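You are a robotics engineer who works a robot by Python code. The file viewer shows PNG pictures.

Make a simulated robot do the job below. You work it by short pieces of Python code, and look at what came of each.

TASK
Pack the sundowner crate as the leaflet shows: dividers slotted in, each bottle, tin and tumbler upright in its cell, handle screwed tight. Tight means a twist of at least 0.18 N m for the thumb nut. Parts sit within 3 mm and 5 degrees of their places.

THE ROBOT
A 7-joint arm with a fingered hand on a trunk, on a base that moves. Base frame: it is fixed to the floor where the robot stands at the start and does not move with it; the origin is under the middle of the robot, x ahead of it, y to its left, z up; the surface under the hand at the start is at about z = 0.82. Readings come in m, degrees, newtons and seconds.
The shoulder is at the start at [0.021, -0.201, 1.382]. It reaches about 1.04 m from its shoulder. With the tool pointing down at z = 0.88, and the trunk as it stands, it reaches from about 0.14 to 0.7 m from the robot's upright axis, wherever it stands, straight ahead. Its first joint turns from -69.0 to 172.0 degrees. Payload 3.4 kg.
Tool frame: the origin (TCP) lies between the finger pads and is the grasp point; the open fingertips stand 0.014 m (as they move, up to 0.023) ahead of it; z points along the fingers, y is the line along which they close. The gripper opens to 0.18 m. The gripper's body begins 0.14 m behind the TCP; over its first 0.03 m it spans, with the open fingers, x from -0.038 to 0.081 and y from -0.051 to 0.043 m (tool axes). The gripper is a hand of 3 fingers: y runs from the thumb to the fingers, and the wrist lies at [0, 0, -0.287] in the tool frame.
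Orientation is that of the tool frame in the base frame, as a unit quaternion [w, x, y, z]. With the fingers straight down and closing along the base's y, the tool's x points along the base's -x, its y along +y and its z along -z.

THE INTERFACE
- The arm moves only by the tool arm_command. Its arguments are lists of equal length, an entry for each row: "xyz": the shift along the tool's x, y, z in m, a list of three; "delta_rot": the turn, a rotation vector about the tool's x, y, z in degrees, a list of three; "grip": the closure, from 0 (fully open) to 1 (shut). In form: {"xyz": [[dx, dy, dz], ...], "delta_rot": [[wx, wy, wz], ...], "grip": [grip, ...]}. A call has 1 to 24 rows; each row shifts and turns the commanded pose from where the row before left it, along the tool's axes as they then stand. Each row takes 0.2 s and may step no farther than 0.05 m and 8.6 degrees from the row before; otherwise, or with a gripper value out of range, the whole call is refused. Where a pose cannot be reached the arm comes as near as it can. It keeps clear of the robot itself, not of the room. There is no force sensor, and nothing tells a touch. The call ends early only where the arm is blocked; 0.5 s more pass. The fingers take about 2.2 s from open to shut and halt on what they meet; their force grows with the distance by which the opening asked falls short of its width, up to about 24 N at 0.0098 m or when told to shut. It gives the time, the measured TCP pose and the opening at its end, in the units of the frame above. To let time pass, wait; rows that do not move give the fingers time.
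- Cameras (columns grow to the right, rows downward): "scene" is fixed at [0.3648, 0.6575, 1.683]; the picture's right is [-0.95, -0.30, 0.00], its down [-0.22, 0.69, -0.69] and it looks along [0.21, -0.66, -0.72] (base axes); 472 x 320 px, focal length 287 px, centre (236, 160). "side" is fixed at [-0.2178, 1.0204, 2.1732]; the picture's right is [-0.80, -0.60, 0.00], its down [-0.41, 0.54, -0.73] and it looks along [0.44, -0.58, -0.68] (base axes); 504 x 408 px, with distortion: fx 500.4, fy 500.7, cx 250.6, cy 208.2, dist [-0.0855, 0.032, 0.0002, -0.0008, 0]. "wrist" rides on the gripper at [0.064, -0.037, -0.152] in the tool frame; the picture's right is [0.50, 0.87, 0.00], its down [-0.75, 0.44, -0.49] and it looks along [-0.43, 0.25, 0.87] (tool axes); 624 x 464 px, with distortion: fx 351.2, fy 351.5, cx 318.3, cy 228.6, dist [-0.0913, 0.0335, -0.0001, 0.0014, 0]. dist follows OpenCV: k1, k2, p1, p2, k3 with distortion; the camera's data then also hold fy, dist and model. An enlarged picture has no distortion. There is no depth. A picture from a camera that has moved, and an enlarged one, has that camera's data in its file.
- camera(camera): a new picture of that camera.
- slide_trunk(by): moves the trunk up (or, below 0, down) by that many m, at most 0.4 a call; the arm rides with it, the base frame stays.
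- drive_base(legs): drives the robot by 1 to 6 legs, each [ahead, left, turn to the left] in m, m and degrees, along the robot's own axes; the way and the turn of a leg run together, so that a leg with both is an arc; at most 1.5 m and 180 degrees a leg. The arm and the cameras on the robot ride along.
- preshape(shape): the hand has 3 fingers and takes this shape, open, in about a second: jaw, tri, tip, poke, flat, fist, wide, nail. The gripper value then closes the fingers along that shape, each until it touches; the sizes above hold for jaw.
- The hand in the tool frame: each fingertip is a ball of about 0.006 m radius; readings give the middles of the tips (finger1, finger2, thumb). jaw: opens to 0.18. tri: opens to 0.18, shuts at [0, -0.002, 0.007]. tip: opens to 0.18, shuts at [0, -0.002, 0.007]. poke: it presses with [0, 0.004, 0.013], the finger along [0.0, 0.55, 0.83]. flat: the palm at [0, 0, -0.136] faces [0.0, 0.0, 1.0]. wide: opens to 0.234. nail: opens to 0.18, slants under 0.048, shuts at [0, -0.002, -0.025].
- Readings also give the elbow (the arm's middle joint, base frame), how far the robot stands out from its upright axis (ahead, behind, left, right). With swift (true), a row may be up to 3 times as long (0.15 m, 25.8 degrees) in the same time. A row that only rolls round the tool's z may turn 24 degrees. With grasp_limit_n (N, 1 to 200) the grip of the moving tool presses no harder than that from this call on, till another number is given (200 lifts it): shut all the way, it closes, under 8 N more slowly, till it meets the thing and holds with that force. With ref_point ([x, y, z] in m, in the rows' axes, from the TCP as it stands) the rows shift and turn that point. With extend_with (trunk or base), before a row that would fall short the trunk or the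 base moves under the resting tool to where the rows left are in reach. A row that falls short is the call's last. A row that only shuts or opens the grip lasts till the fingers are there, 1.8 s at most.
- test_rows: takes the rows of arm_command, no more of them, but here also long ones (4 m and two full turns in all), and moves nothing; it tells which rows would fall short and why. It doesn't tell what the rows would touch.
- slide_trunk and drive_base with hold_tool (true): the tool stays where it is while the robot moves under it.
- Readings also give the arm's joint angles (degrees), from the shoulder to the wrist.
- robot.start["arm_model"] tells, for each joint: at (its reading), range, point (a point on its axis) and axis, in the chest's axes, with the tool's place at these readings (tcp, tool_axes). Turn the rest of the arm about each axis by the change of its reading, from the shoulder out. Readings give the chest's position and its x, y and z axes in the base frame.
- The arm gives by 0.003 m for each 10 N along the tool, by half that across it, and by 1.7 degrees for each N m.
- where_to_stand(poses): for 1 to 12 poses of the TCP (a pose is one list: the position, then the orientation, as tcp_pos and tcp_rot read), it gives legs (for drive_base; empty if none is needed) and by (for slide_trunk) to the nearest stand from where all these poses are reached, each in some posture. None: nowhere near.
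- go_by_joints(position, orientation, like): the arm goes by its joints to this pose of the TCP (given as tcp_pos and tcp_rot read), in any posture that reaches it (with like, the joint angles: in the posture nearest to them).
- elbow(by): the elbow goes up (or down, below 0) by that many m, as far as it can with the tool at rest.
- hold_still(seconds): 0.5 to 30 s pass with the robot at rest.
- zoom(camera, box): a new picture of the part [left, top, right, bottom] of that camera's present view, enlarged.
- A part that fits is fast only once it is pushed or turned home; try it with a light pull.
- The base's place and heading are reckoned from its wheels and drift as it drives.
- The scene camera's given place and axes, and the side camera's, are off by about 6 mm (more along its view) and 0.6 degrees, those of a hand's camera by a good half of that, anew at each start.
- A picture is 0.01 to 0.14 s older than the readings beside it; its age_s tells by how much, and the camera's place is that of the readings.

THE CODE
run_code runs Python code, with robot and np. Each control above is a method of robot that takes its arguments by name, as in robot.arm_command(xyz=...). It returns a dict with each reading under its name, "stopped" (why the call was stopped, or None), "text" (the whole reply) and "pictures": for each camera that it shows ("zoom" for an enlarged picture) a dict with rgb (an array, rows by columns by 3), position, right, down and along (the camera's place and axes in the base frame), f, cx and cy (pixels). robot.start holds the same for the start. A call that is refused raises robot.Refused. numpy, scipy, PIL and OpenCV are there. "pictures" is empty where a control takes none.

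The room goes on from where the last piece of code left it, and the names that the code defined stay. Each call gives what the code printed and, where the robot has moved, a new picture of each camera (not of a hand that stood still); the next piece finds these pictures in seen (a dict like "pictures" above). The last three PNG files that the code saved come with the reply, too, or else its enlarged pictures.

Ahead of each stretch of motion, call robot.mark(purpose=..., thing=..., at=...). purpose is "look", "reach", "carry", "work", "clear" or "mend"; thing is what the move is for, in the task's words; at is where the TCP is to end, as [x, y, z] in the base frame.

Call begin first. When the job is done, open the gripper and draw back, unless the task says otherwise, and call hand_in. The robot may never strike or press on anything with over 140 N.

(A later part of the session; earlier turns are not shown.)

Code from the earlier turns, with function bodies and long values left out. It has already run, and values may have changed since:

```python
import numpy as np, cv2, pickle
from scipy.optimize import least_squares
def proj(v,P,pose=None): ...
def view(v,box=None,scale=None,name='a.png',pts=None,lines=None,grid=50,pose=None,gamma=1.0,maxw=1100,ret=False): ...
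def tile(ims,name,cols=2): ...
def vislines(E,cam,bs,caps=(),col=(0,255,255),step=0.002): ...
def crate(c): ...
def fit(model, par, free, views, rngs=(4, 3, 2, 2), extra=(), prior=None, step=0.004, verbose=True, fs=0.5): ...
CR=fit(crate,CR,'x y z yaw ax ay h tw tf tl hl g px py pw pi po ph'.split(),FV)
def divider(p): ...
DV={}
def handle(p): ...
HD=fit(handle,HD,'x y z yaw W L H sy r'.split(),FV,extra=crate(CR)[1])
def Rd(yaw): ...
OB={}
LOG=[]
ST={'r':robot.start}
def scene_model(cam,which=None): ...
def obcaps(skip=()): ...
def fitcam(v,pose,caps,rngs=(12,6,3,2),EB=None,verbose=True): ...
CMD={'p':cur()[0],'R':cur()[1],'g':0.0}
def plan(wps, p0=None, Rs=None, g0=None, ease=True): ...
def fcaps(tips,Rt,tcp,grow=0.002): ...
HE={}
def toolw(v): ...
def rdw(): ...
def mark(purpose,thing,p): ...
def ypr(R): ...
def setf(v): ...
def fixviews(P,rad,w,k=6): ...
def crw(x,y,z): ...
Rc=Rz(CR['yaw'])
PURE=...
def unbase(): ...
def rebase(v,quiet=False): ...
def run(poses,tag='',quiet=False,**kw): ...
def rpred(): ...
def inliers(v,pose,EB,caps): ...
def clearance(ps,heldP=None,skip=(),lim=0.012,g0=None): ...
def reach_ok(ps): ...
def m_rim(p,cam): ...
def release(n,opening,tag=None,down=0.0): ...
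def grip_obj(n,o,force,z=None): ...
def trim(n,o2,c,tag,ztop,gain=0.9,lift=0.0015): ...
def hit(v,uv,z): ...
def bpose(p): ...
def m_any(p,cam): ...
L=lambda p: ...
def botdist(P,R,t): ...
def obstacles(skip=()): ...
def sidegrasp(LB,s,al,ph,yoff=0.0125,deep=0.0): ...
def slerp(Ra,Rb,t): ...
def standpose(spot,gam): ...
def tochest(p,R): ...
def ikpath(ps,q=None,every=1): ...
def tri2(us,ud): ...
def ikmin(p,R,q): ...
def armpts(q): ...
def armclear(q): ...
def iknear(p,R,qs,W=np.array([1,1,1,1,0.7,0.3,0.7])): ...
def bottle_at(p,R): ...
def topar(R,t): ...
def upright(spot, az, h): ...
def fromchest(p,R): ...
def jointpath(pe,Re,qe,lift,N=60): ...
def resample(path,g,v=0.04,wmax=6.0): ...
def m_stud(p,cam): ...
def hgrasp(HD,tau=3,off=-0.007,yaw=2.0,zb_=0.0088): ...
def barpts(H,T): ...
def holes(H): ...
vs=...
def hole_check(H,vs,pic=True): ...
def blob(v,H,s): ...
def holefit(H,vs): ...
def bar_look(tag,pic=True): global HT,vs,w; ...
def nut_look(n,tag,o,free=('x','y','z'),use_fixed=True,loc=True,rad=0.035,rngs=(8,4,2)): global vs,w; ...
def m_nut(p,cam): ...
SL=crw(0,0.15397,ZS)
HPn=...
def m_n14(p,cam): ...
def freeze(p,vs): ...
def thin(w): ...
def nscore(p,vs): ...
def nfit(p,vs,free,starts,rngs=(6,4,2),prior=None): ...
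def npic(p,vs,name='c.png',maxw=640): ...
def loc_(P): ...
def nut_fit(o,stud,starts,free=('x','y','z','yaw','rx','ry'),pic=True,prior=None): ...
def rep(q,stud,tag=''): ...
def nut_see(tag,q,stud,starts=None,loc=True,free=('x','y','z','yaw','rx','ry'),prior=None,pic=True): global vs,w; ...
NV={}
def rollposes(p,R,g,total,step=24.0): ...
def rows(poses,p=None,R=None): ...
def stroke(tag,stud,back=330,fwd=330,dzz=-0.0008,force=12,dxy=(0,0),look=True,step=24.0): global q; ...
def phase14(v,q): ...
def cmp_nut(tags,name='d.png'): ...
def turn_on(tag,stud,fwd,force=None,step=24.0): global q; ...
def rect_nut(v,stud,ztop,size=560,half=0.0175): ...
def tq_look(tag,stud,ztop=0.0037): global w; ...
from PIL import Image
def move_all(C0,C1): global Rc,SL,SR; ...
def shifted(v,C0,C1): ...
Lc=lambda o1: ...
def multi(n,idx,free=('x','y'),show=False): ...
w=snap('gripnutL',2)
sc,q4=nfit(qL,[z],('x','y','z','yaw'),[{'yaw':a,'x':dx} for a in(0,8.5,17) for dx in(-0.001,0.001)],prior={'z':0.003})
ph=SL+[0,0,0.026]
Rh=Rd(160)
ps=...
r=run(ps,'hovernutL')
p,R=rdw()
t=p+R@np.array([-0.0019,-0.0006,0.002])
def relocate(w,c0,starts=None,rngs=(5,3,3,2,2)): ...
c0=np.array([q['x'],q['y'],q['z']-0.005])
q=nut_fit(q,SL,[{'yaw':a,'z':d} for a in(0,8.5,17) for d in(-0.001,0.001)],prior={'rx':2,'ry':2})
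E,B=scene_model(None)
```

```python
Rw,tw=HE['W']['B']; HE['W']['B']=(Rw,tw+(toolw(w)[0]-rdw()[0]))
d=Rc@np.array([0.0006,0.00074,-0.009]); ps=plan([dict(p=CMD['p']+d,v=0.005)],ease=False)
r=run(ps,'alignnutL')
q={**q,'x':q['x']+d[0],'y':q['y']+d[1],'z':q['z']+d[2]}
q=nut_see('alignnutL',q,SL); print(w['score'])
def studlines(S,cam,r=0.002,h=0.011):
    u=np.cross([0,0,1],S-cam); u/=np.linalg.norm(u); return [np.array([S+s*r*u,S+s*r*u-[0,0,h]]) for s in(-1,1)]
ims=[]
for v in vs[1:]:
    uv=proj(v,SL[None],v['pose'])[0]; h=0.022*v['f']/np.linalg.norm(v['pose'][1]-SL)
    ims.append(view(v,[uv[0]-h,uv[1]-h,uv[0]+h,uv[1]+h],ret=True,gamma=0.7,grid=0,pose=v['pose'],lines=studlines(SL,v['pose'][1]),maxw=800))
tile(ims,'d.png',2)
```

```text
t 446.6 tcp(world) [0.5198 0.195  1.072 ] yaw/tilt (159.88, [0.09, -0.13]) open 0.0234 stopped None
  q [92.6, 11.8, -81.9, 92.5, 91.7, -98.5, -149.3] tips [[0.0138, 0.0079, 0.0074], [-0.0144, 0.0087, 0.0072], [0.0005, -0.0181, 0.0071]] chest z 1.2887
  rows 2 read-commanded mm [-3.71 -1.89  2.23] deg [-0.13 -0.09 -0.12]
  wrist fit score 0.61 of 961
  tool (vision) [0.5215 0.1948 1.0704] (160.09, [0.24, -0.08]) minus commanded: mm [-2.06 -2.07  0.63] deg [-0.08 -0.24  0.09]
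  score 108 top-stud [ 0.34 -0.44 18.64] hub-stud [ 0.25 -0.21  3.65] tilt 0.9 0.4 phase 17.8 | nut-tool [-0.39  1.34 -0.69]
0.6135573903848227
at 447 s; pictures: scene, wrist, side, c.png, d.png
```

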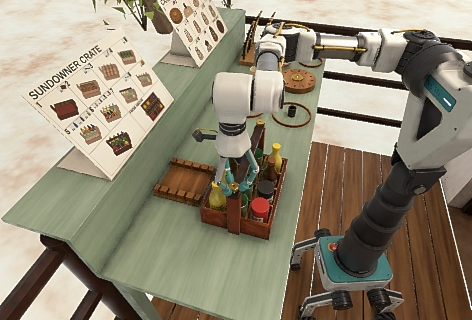

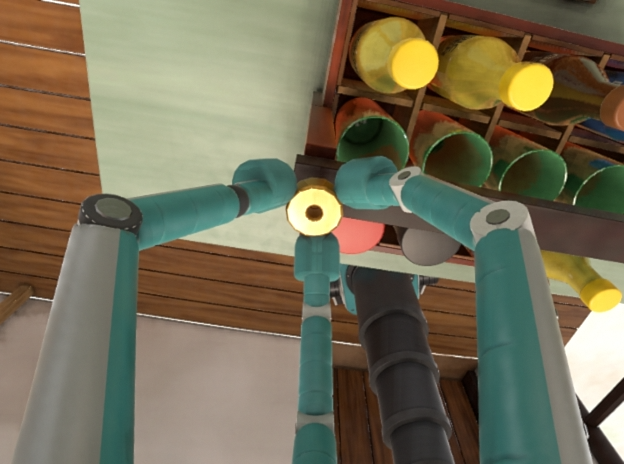

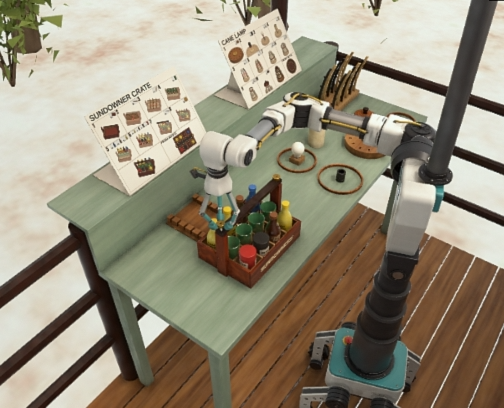

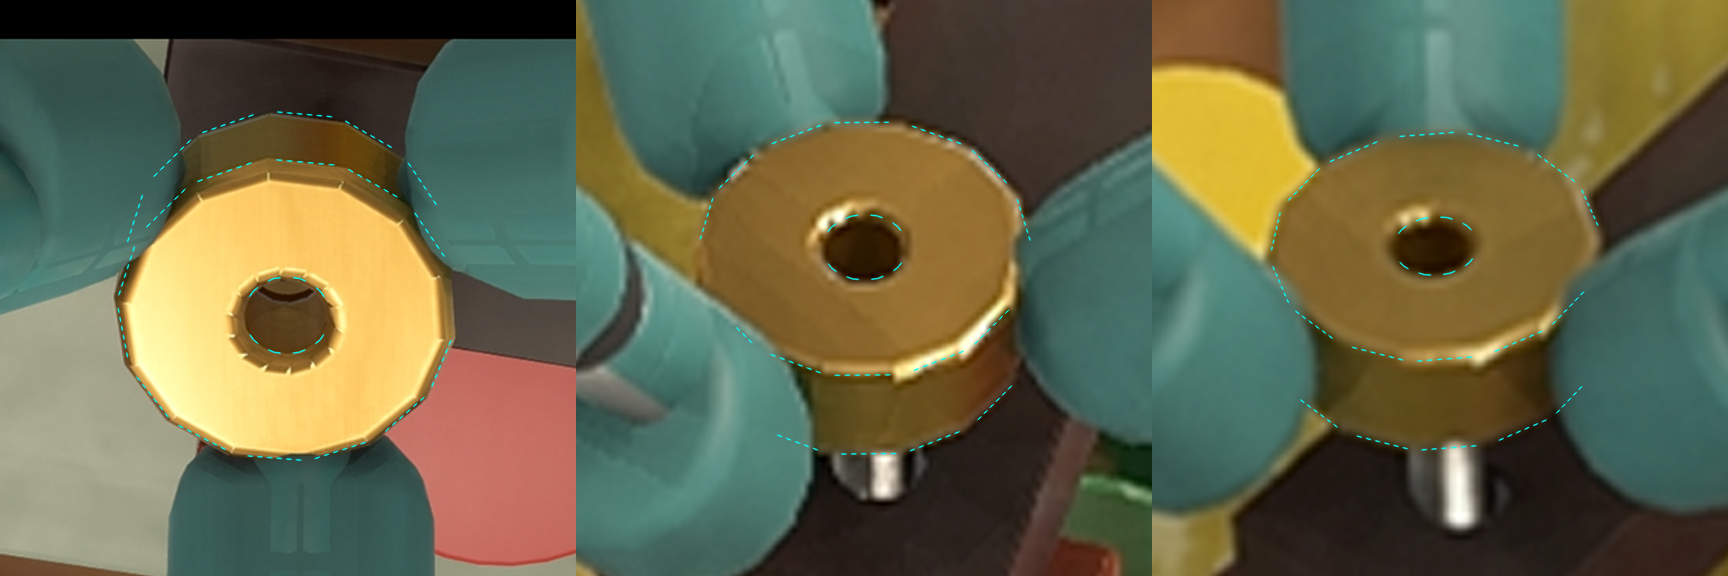

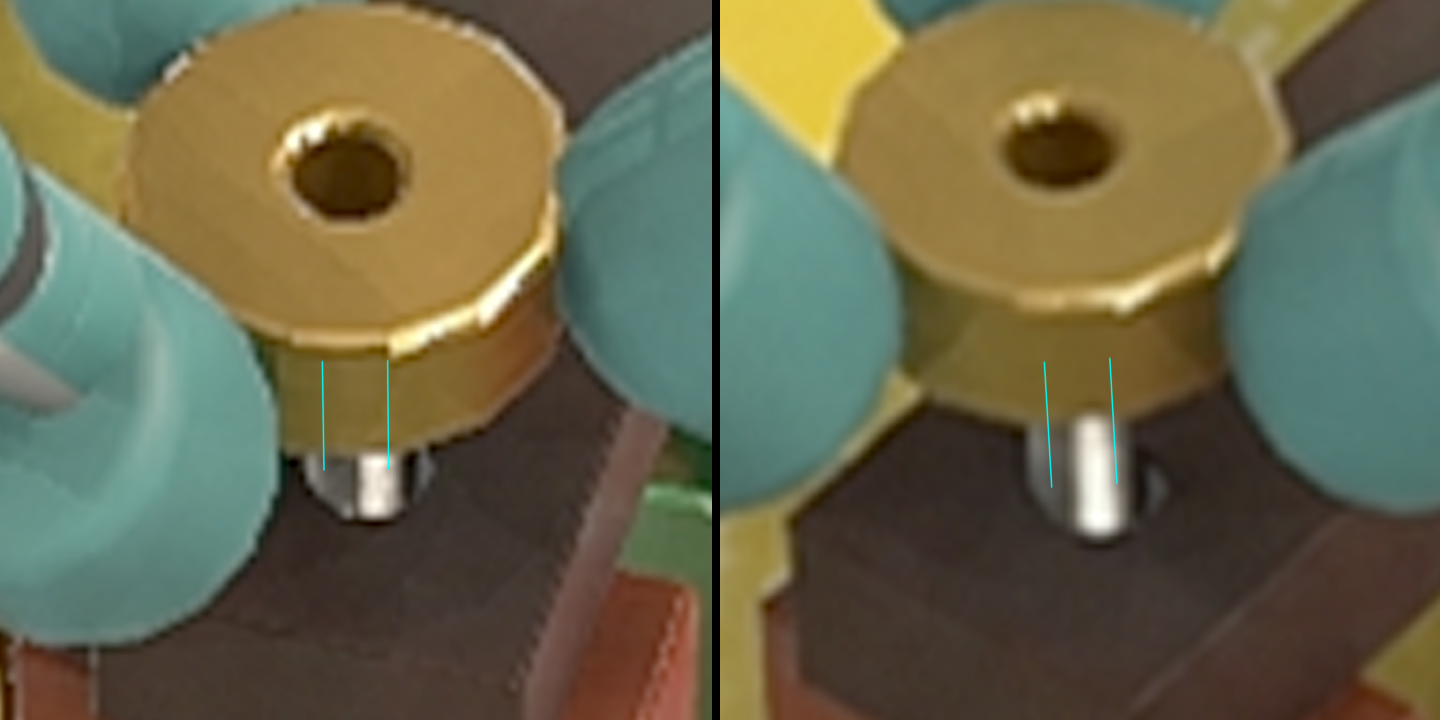

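```python
dxy=Rc@np.array([-0.00025,0.0003,0]); p0=CMD['p'].copy()
ps=[(p0+dxy+[0,0,-z_],CMD['R'].copy(),1.0) for z_ in(0.0025,0.005,0.0075,0.0095,0.0108)]
r=run(ps,'onnutL')
q={**q,'x':SL[0],'y':SL[1],'z':q['z']-0.0102}
q=nut_see('onnutL',q,SL); print(w['score'])
```

```text
t 447.9 tcp(world) [0.5194 0.195  1.0606] yaw/tilt (159.88, [0.09, -0.13]) open 0.0238 stopped None
  q [91.7, 11.9, -82.4, 92.8, 90.9, -97.9, -149.3] tips [[0.0138, 0.0079, 0.0074], [-0.0144, 0.0087, 0.0072], [0.0005, -0.0181, 0.0071]] chest z 1.2888
  rows 5 read-commanded mm [-3.86 -2.18  1.63] deg [-0.13 -0.09 -0.12]
  wrist fit score 0.61 of 880
  tool (vision) [0.5212 0.195  1.0598] (160.12, [0.22, -0.1]) minus commanded: mm [-2.12 -2.18  0.88] deg [-0.1  -0.22  0.12]
  score 109 top-stud [ 0.09 -0.05  8.33] hub-stud [-0.15  0.07 -6.67] tilt 0.5 0.9 phase 14.1 | nut-tool [-0.33  1.54 -0.45]
0.614287652318535
at 448 s; pictures: scene, wrist, side, c.png
```

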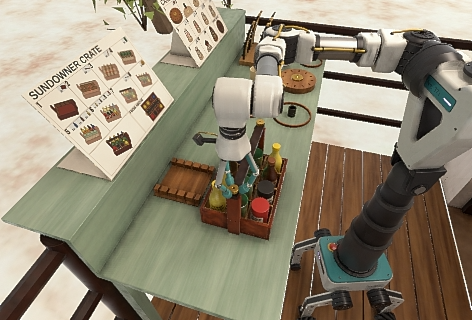

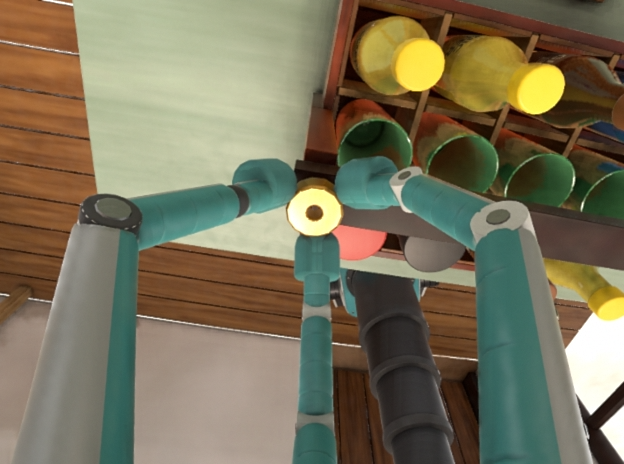

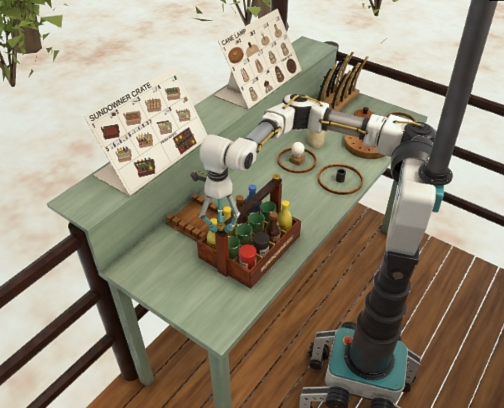

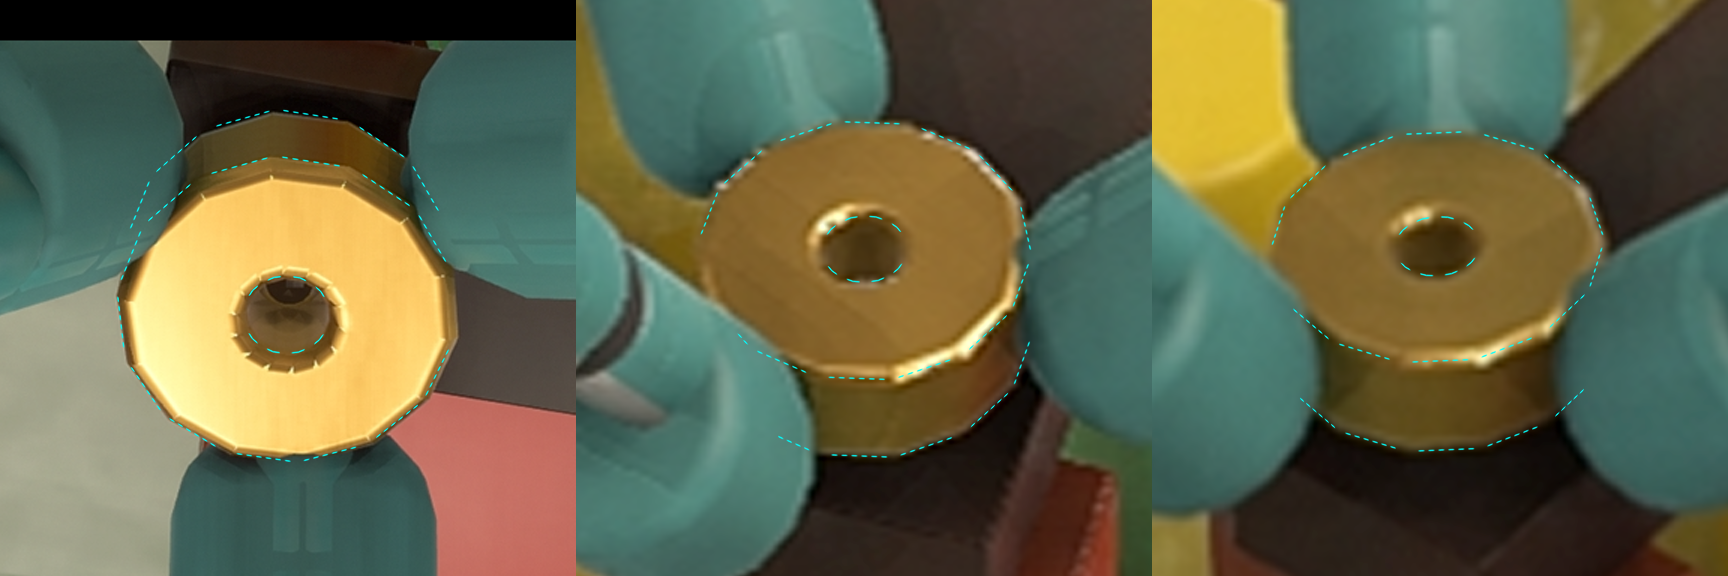

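```python
mark('work','left thumb nut',SL+[0,0,0.0075])
unbase(); p1=CMD['p']+np.array([-0.0003,0.0015,-0.0014]); R1=CMD['R'].copy(); z0=q['z']; ph0=q['yaw']
ps=[(p1,R1,1.0)]+rollposes(p1,R1,1.0,314)
r=run(ps,'turnL1',grasp_limit_n=12)
tp=np.array(r['fingertips']); print('  tip twist deg',((np.degrees(np.arctan2(tp[:,1],tp[:,0]))-[30,150,-90]+180)%360-180).round(1))
q=nut_see('turnL1',{**q,'x':SL[0],'y':SL[1],'z':z0-0.0009,'rx':0.0,'ry':0.0},SL,starts=[{'yaw':a,'z':d} for a in(0,8.5,17) for d in(-0.001,0.0,0.001)],prior={'rx':0.7,'ry':0.7})
print('  went down mm',round((z0-q['z'])*1000,2),'lag behind the hand (mod 25.7)',round((q['yaw']-(ph0-314))%(360/14),1), w['score'])
```

```text
t 451.4 tcp(world) [0.5207 0.1963 1.0595] yaw/tilt (-154.19, [0.13, -0.08]) open 0.0239 stopped None
  q [93.6, 11.8, -84.4, 92.6, 92.4, -96.3, 164.9] tips [[0.0138, 0.0079, 0.0074], [-0.0144, 0.0087, 0.0072], [0.0001, -0.017, 0.0064]] chest z 1.2855
  rows 15 read-commanded mm [-2.24 -2.39  1.93] deg [-0.08 -0.13 -0.19]
  tip twist deg [-0.2 -1.1  0.3]
  wrist fit score 0.69 of 925
  tool (vision) [0.5215 0.1976 1.0582] (-154.1, [0.47, -0.36]) minus commanded: mm [-1.44 -1.15  0.64] deg [-0.36 -0.47 -0.1 ]
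  score 60 top-stud [0.18 0.29 7.43] hub-stud [ 0.2   0.25 -7.57] tilt -0.2 -0.1 phase 12.6 | nut-tool [-0.62 -0.65  0.29]
  went down mm 0.9 lag behind the hand (mod 25.7) 4.0 0.6902317198398241
at 451 s; pictures: scene, wrist, side, c.png
```

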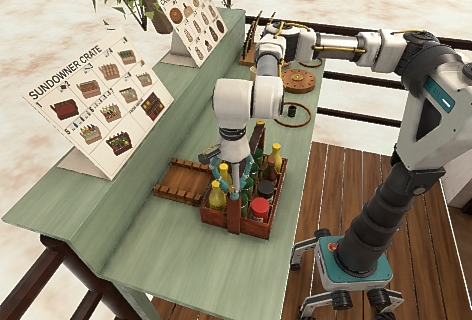

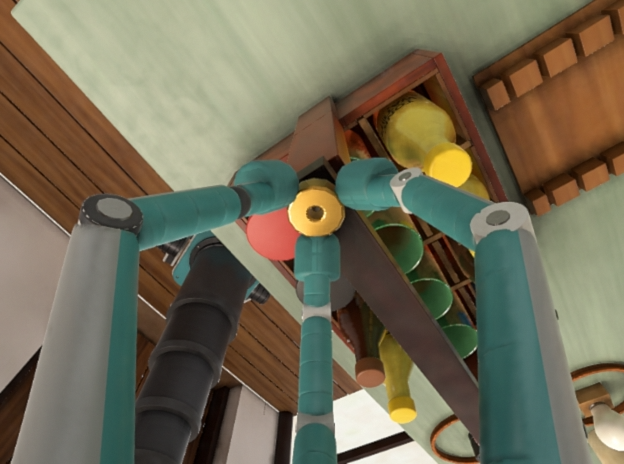

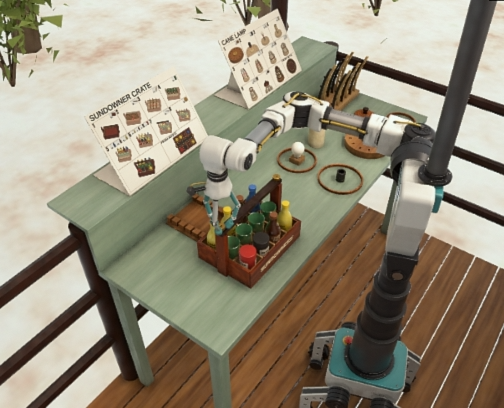

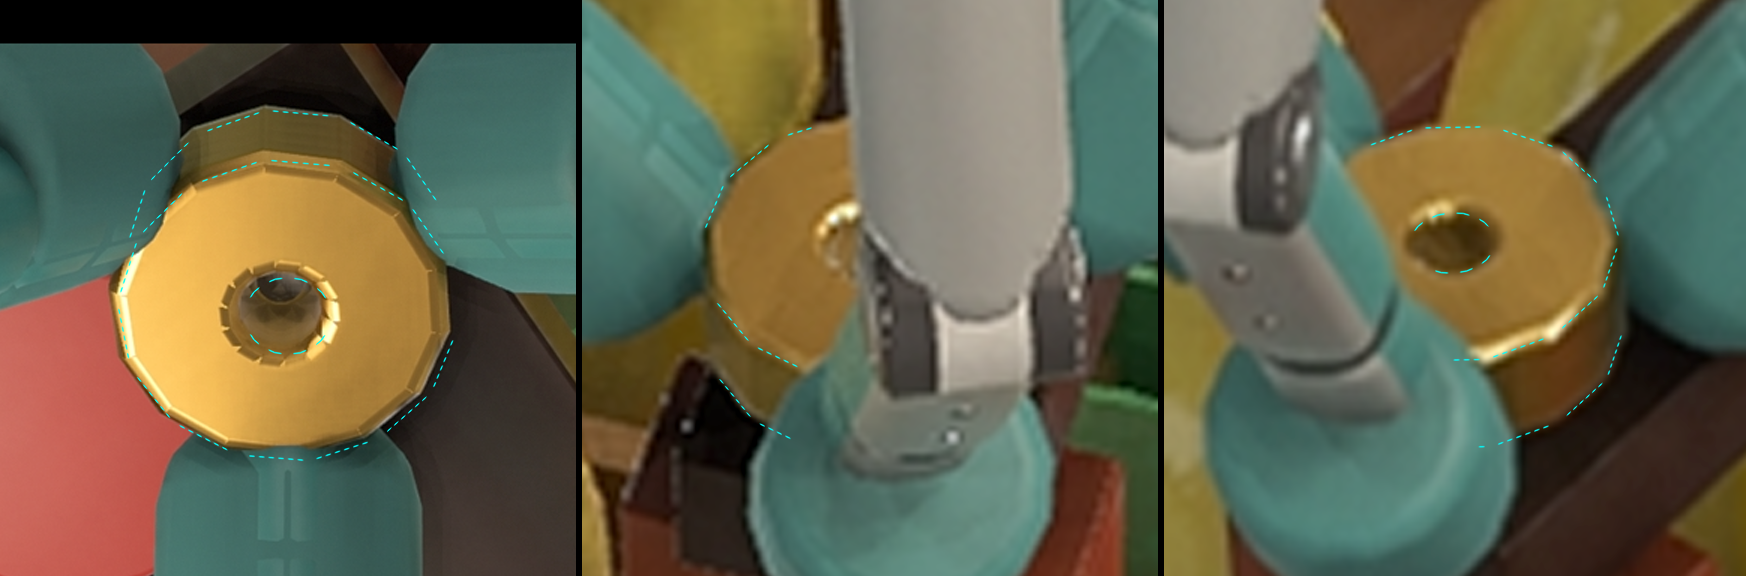

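```python
stroke('turnL2',SL,dxy=(-0.0003,-0.0003)); print(w['score'])
Image.fromarray(np.hstack([rect_nut(NV[t][0],SL,zz) for t,zz in(('onnutL',0.0083),('turnL1',0.0074),('turnL2',0.0065))])).save('d.png')
```

```text
t 460.1 tcp(world) [0.5189 0.1976 1.0586] yaw/tilt (-154.3, [-0.06, -0.24]) open 0.0225 stopped None
  q [94.2, 11.8, -84.6, 92.5, 93.2, -96.1, 165.1] tips [[0.015, 0.0082, 0.0072], [-0.0148, 0.008, 0.007], [0.0004, -0.0168, 0.0075]] chest z 1.2801
  rows 16 read-commanded mm [-3.83 -0.77  1.83] deg [-0.24  0.06 -0.3 ]
  tip twist deg [-1.3  1.6  1.4]
  wrist fit score 0.70 of 882
  tool (vision) [0.5194 0.1977 1.0566] (-154.11, [0.33, -0.41]) minus commanded: mm [-3.32 -0.68 -0.13] deg [-0.41 -0.33 -0.11]
  score 57 top-stud [0.21 0.96 6.67] hub-stud [ 0.17  0.96 -8.33] tilt -0.0 0.1 phase 25.4 | nut-tool [ 1.58 -0.14  1.09]
  went down mm 0.76 lag behind the hand (mod 25.7) 8.4
0.6976113830754307
at 460 s; pictures: scene, wrist, side, c.png, d.png
```

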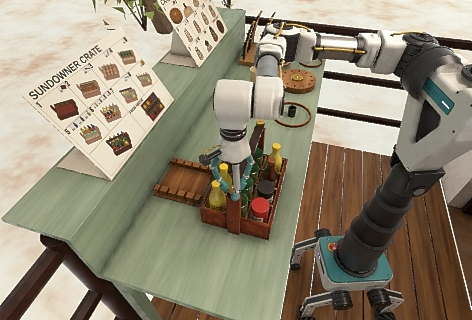

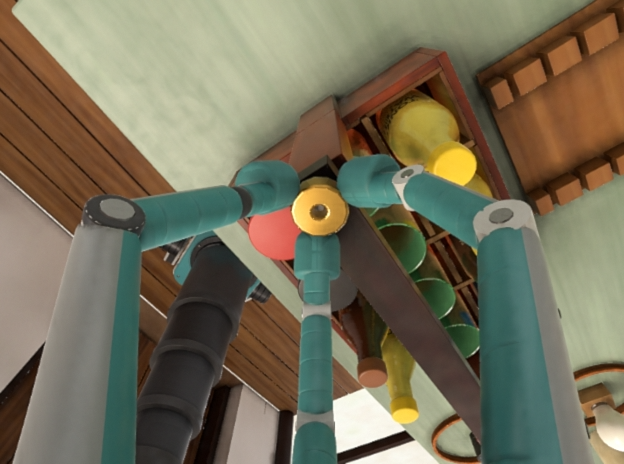

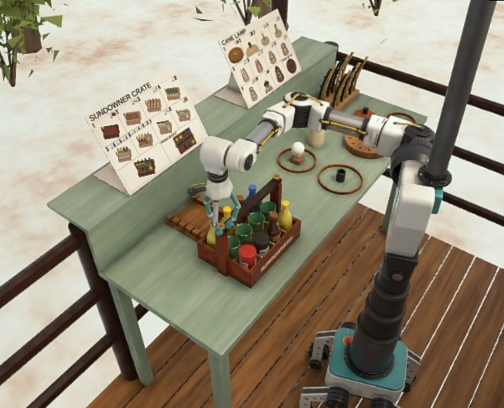

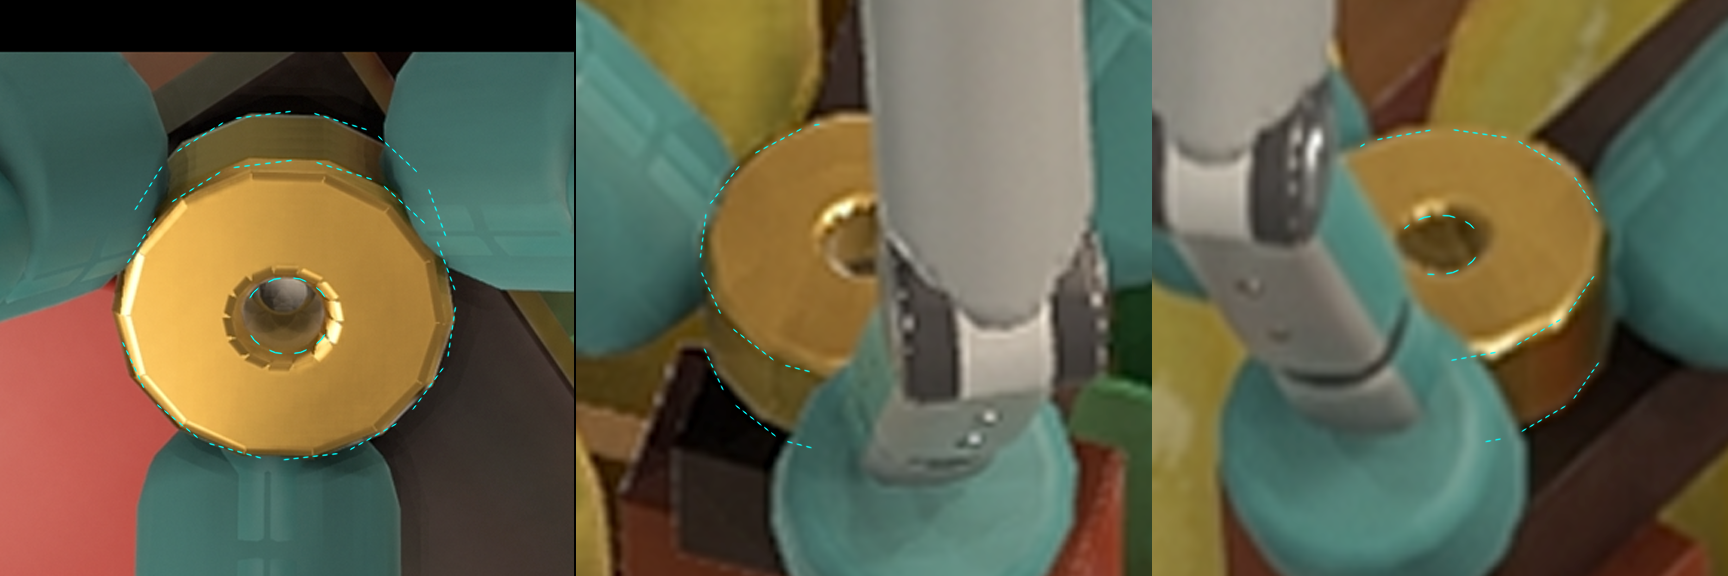

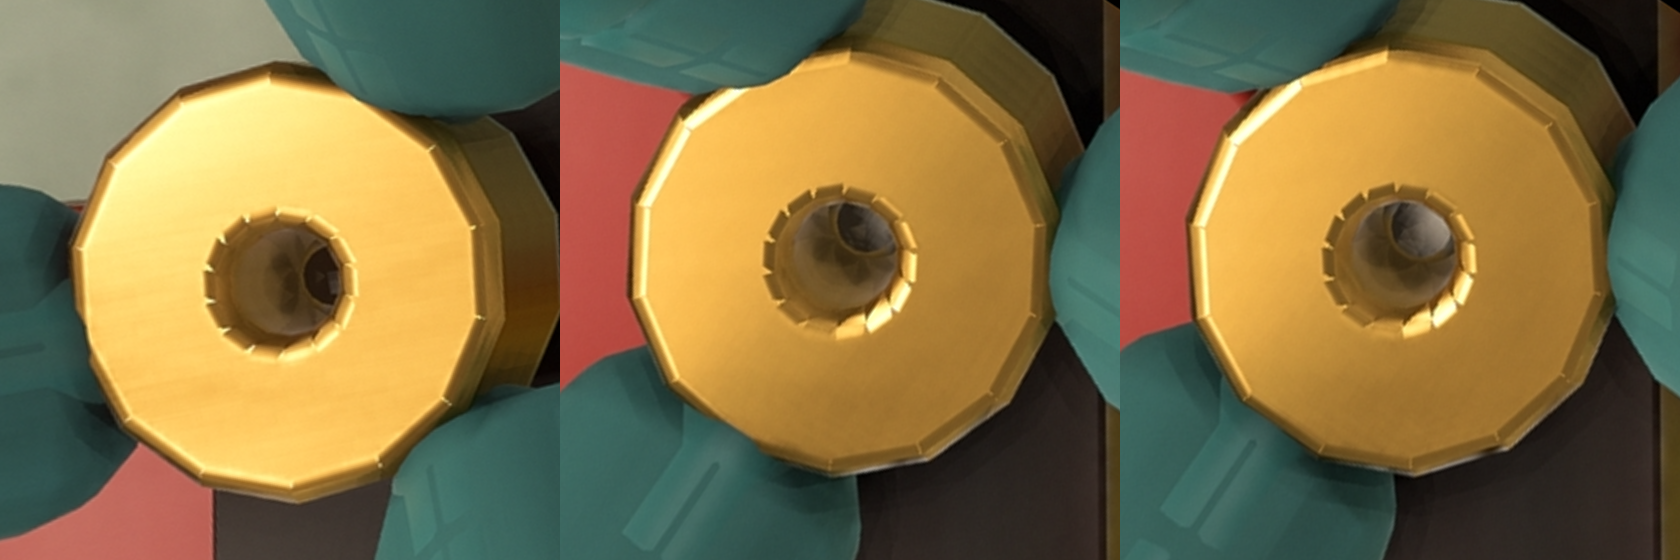

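```python
def crate_check(w,apply=True):
    vv=fixviews(crw(0,0,0.06),0.19,w); best=None
    oth=[b for n in DV for b in divider(DV[n])[1]]+handle(HD)[1]
    for dx,dy in((0,0),(0.002,0),(-0.002,0),(0,0.0025),(0,-0.0025)):
        c2=fit(crate,{**CR,'x':CR['x']+dx,'y':CR['y']+dy},'x y yaw'.split(),[(v,v['pose'],v['caps']) for v in vv],extra=oth,verbose=False)
        EB=crate(c2); EB=(EB[0],EB[1]+oth); s=sum(inliers(v,v['pose'],EB,v['caps'])[0] for v in vv)
        if best is None or s>best[0]: best=(s,c2)
    s,c2=best; print('  crate moved mm/deg',round((c2['x']-CR['x'])*1000,2),round((c2['y']-CR['y'])*1000,2),round(c2['yaw']-CR['yaw'],3),'inliers',s)
    if apply and (max(abs(c2['x']-CR['x']),abs(c2['y']-CR['y']))>0.0003 or abs(c2['yaw']-CR['yaw'])>0.08):
        C0=dict(CR); CR.update(c2); move_all(C0,CR); print('  model moved')
    return vv
vv=crate_check(w)
for t,r_ in LOG[-6:]: print(t, r_['tcp_pos'], r_['robot x, y, heading'], r_['chest position'], np.round(r_['chest axes'][2],4).tolist())
relocate(w,SL+[0,0,0.002],starts=[(a,b,0) for a in(-0.0015,0,0.0015) for b in(-0.0015,0,0.0015)])
E,B=scene_model(None); view(w,name='e.png',gamma=0.8,grid=0,pose=w['pose'],lines=vislines(E,w['pose'][1],B,w['caps'],step=0.002),maxw=1340)
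```

```text
crate moved mm/deg 0.01 0.01 0.002 inliers 1747.103924150118
hovernutL [0.5237, 0.1968, 1.0741] [0.0225, -0.0717, 20.2] [0.0303, -0.0725, 1.2888] [0.0197, 0.0051, 0.9998]
alignnutL [0.5231, 0.1975, 1.0676] [0.0225, -0.0717, 20.2] [0.0303, -0.0725, 1.2887] [0.0197, 0.0051, 0.9998]
onnutL [0.5227, 0.1975, 1.0562] [0.0225, -0.0717, 20.2] [0.0303, -0.0724, 1.2888] [0.0197, 0.0052, 0.9998]
turnL1 [0.524, 0.1988, 1.0551] [0.0226, -0.0717, 20.2] [0.031, -0.0726, 1.2855] [0.0208, 0.0058, 0.9998]
turnL2back [0.5231, 0.2, 1.0543] [0.0225, -0.0717, 20.2] [0.0314, -0.0736, 1.2876] [0.02, 0.0052, 0.9998]
turnL2 [0.5221, 0.2001, 1.0542] [0.0225, -0.0716, 20.2] [0.032, -0.0728, 1.2801] [0.0218, 0.0061, 0.9997]
   0.70 [ 0.53  0.18 -1.89] (-154.11, [0.32, -0.43]) (0, 0, 0)
   0.69 [ 0.53  0.17 -1.91] (-154.11, [0.32, -0.43]) (0, -0.0015, 0)
   0.68 [ 0.52  0.15 -1.95] (-154.11, [0.33, -0.42]) (0.0015, 0.0015, 0)
   0.66 [ 0.52  0.17 -1.94] (-154.11, [0.32, -0.43]) (0.0015, 0, 0)
   0.66 [ 0.52  0.16 -1.93] (-154.11, [0.33, -0.43]) (0.0015, -0.0015, 0)
at 460 s; pictures: e.png
```

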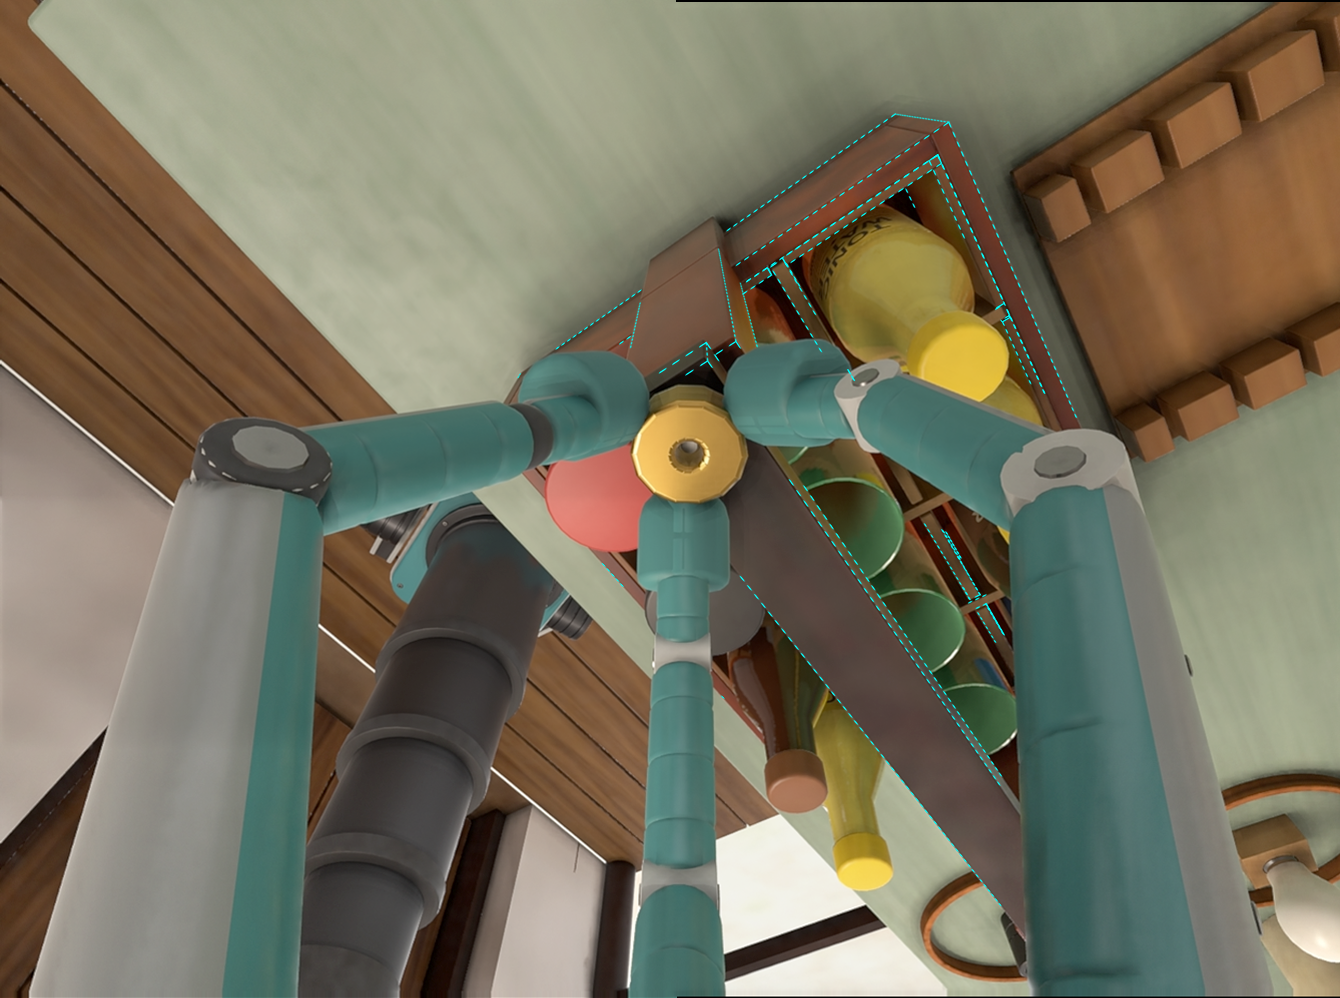

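```python
stroke('turnL3',SL,dzz=-0.0006,dxy=(0.0004,-0.0002))
tp=np.array(LOG[-1][1]['fingertips']); tw_=((np.degrees(np.arctan2(tp[:,1],tp[:,0]))-[30,150,-90]+180)%360-180)
if np.abs(tw_).max()<8: stroke('turnL4',SL,dzz=-0.0006)
Image.fromarray(np.hstack([rect_nut(NV[t][0],SL,zz) for t,zz in(('turnL2',0.0065),('turnL3',0.0056),('turnL4',0.0047)) if t in NV])).save('d.png')
```

```text
t 468.9 tcp(world) [0.5188 0.1955 1.0573] yaw/tilt (-154.19, [0.3, -0.28]) open 0.0224 stopped None
  q [94.4, 11.8, -84.1, 92.9, 93.1, -96.7, 165.3] tips [[0.0147, 0.0087, 0.007], [-0.0145, 0.0083, 0.0076], [0.0003, -0.0162, 0.0068]] chest z 1.2752
  rows 16 read-commanded mm [-4.25 -2.67  1.13] deg [-0.28 -0.3  -0.19]
  tip twist deg [0.6 0.2 1.1]
  wrist fit score 0.70 of 927
  tool (vision) [0.5193 0.1976 1.0556] (-154.07, [0.5, -0.42]) minus commanded: mm [-3.82 -0.59 -0.53] deg [-0.42 -0.5  -0.07]
  score 56 top-stud [0.04 0.23 5.8 ] hub-stud [ 0.1   0.25 -9.2 ] tilt 0.1 -0.2 phase 25.6 | nut-tool [ 1.52 -0.77  1.23]
  went down mm 0.87 lag behind the hand (mod 25.7) 21.7
t 478.1 tcp(world) [0.5203 0.1962 1.056 ] yaw/tilt (-154.3, [-0.0, 0.01]) open 0.0243 stopped None
  q [94.5, 12.0, -83.6, 92.9, 93.1, -97.1, 165.2] tips [[0.0155, 0.0081, 0.0065], [-0.0158, 0.0084, 0.0071], [-0.0006, -0.0171, 0.007]] chest z 1.2711
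  rows 16 read-commanded mm [-2.75 -1.99  0.43] deg [ 0.01  0.   -0.3 ]
  tip twist deg [-2.4  2.  -2. ]
  wrist fit score 0.70 of 880
  tool (vision) [0.5212 0.1974 1.055 ] (-154.18, [0.5, -0.28]) minus commanded: mm [-1.94 -0.75 -0.53] deg [-0.28 -0.5  -0.18]
  score 58 top-stud [0.   0.69 5.2 ] hub-stud [ 0.39  0.7  -9.79] tilt 0.0 -1.5 phase 7.2 | nut-tool [-0.4  -0.14  1.23]
  went down mm 0.6 lag behind the hand (mod 25.7) 3.0
at 478 s; pictures: scene, wrist, side, c.png, d.png
```

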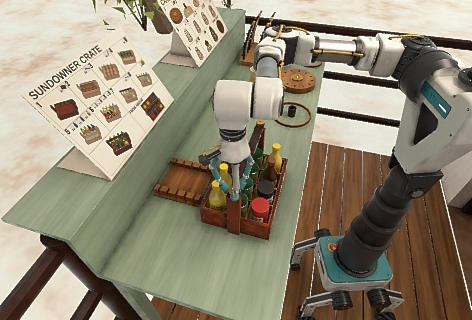

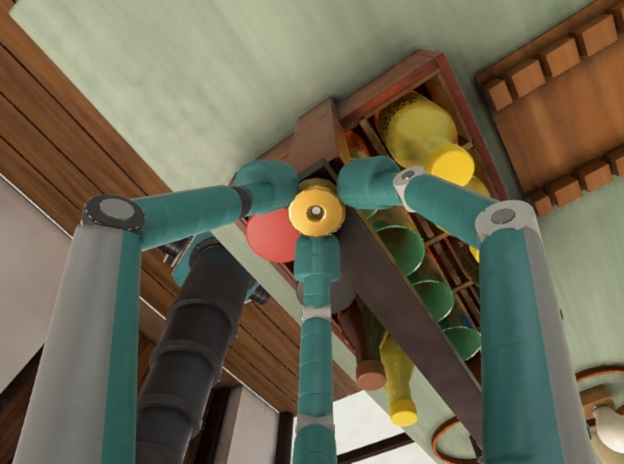

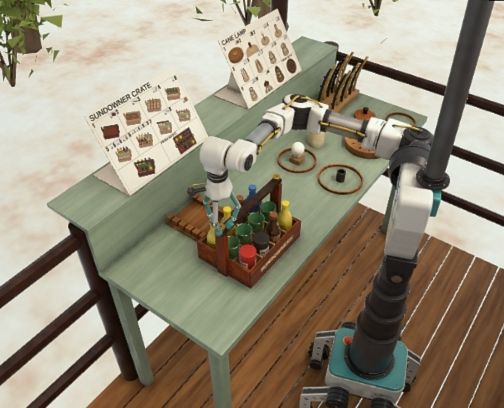

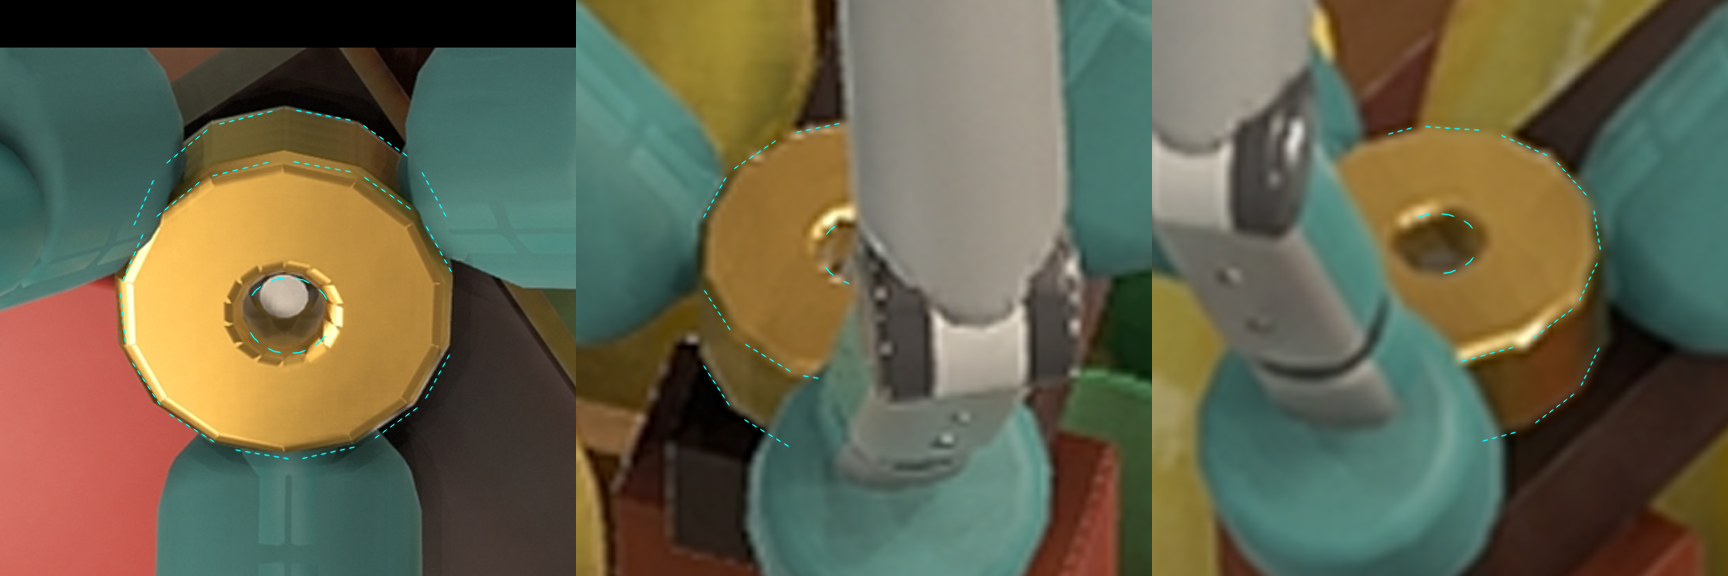

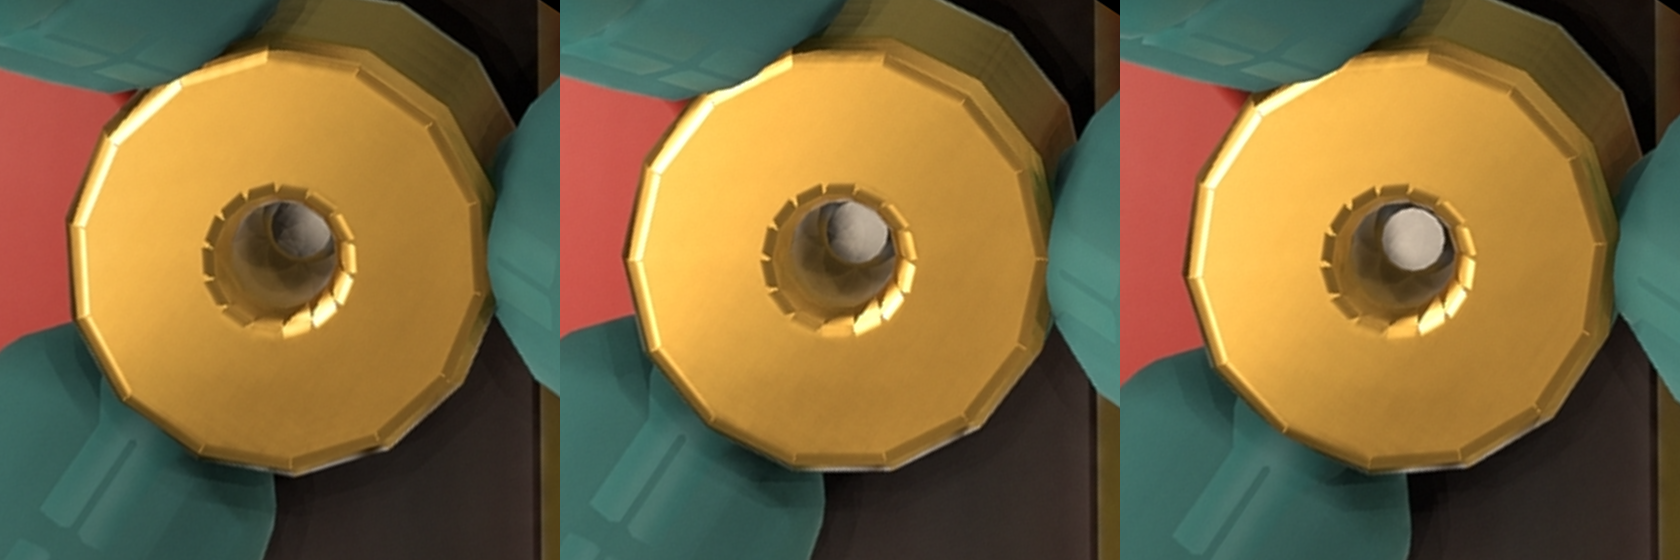

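```python
from scipy.ndimage import map_coordinates, gaussian_filter
def circfit(im,c,r,rng=6,it=4,fixr=False):
    g=gaussian_filter(im.astype(float),(1,1,0)); c=np.array(c,float)
    for k in range(it):
        th=np.radians(np.arange(0,360,4)); rr=r+np.linspace(-rng,rng,41); X=c[0]+np.outer(np.cos(th),rr); Y=c[1]+np.outer(np.sin(th),rr)
        pr=np.stack([map_coordinates(g[...,ch],[Y,X],order=1) for ch in range(3)],-1); gr=np.linalg.norm(np.gradient(pr,axis=1),axis=-1); j=gr.argmax(1); wt=gr.max(1); P=np.c_[X[np.arange(len(th)),j],Y[np.arange(len(th)),j]]
        ok=(j>0)&(j<40)&(wt>0.25*np.median(wt))
        s=least_squares(lambda x:np.linalg.norm(P[ok]-x[:2],axis=1)-(r if fixr else x[2]),[*c,r],loss='cauchy',f_scale=0.8); c=s.x[:2]; r=r if fixr else s.x[2]; rng=max(3,rng*0.6)
    return c,r,int(ok.sum())
def parallax(im,v,stud,dguess):
    cam=v['pose'][1]-stud; u=np.array([cam[0],-cam[1]])/cam[2]*16
    best=None
    g=gaussian_filter(im.astype(float),(1,1,0)); gm=np.hypot(np.gradient(g,axis=0),np.gradient(g,axis=1)).sum(-1)
    th=np.radians(np.arange(0,360,4))
    for dx in range(-36,37,2):
        for dy in range(-36,37,2):
            s=np.minimum(map_coordinates(gm,[280+dy+56*np.sin(th),280+dx+56*np.cos(th)],order=1),25).mean()+np.minimum(map_coordinates(gm,[280+dy+u[1]*dguess+30.5*np.sin(th),280+dx+u[0]*dguess+30.5*np.cos(th)],order=1),25).mean()
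            if best is None or s>best[0]: best=(s,280+dx,280+dy)
    cb,rb,nb=circfit(im,best[1:],56,5); ct,rt,nt=circfit(im,cb+u*dguess,30.5,7)
    d=(ct-cb)@u/(u@u); side=np.cross(u/np.linalg.norm(u),ct-cb)/16
    o=np.ascontiguousarray(im.copy())
    for c,r_ in((cb,rb),(ct,rt)): cv2.circle(o,(int(c[0]*16),int(c[1]*16)),int(r_*16),(0,255,255),1,cv2.LINE_AA,4)
    return d,side,rb,rt,cv2.resize(o[160:400,160:400],(380,380))
SR0=np.array([0.5235,-0.1078,1.0511]); ims=[]
for t,S,dg in [('turnR3',SR0,4.3),('turnR4',SR0,3.4),('turnR5',SR0,2.9),('seatR',SR0,2.6),('openR',SR0,2.6),('t36',SR0,2.5),('open2b',SR0+[-0.0013,-0.0004,0],2.4),('turnL2',SL,5),('turnL3',SL,4.2),('turnL4',SL,3.3)]:
    v=NV[t][0]; im=rect_nut(v,S,0.0011+dg/1000); d,side,rb,rt,o=parallax(im,v,S,dg); print(t,'depth %.2f side %.2f rb %.1f rt %.1f'%(d,side,rb,rt)); ims.append(o)
tile(ims,'d.png',5)
```

```text
turnR3 depth 3.48 side -0.30 rb 56.7 rt 30.9
turnR4 depth 3.58 side -0.09 rb 58.0 rt 31.2
turnR5 depth 2.61 side 0.11 rb 55.9 rt 31.1
seatR depth 3.27 side 0.00 rb 57.7 rt 31.4
openR depth 2.57 side -0.12 rb 56.2 rt 31.1
t36 depth 2.68 side -0.10 rb 57.0 rt 31.2
open2b depth 2.12 side -0.30 rb 56.6 rt 31.1
turnL2 depth 4.45 side -0.25 rb 56.4 rt 30.4
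turnL3 depth 4.31 side 0.08 rb 58.9 rt 30.1
turnL4 depth 3.63 side -0.07 rb 58.7 rt 31.0
at 478 s; pictures: d.png
```

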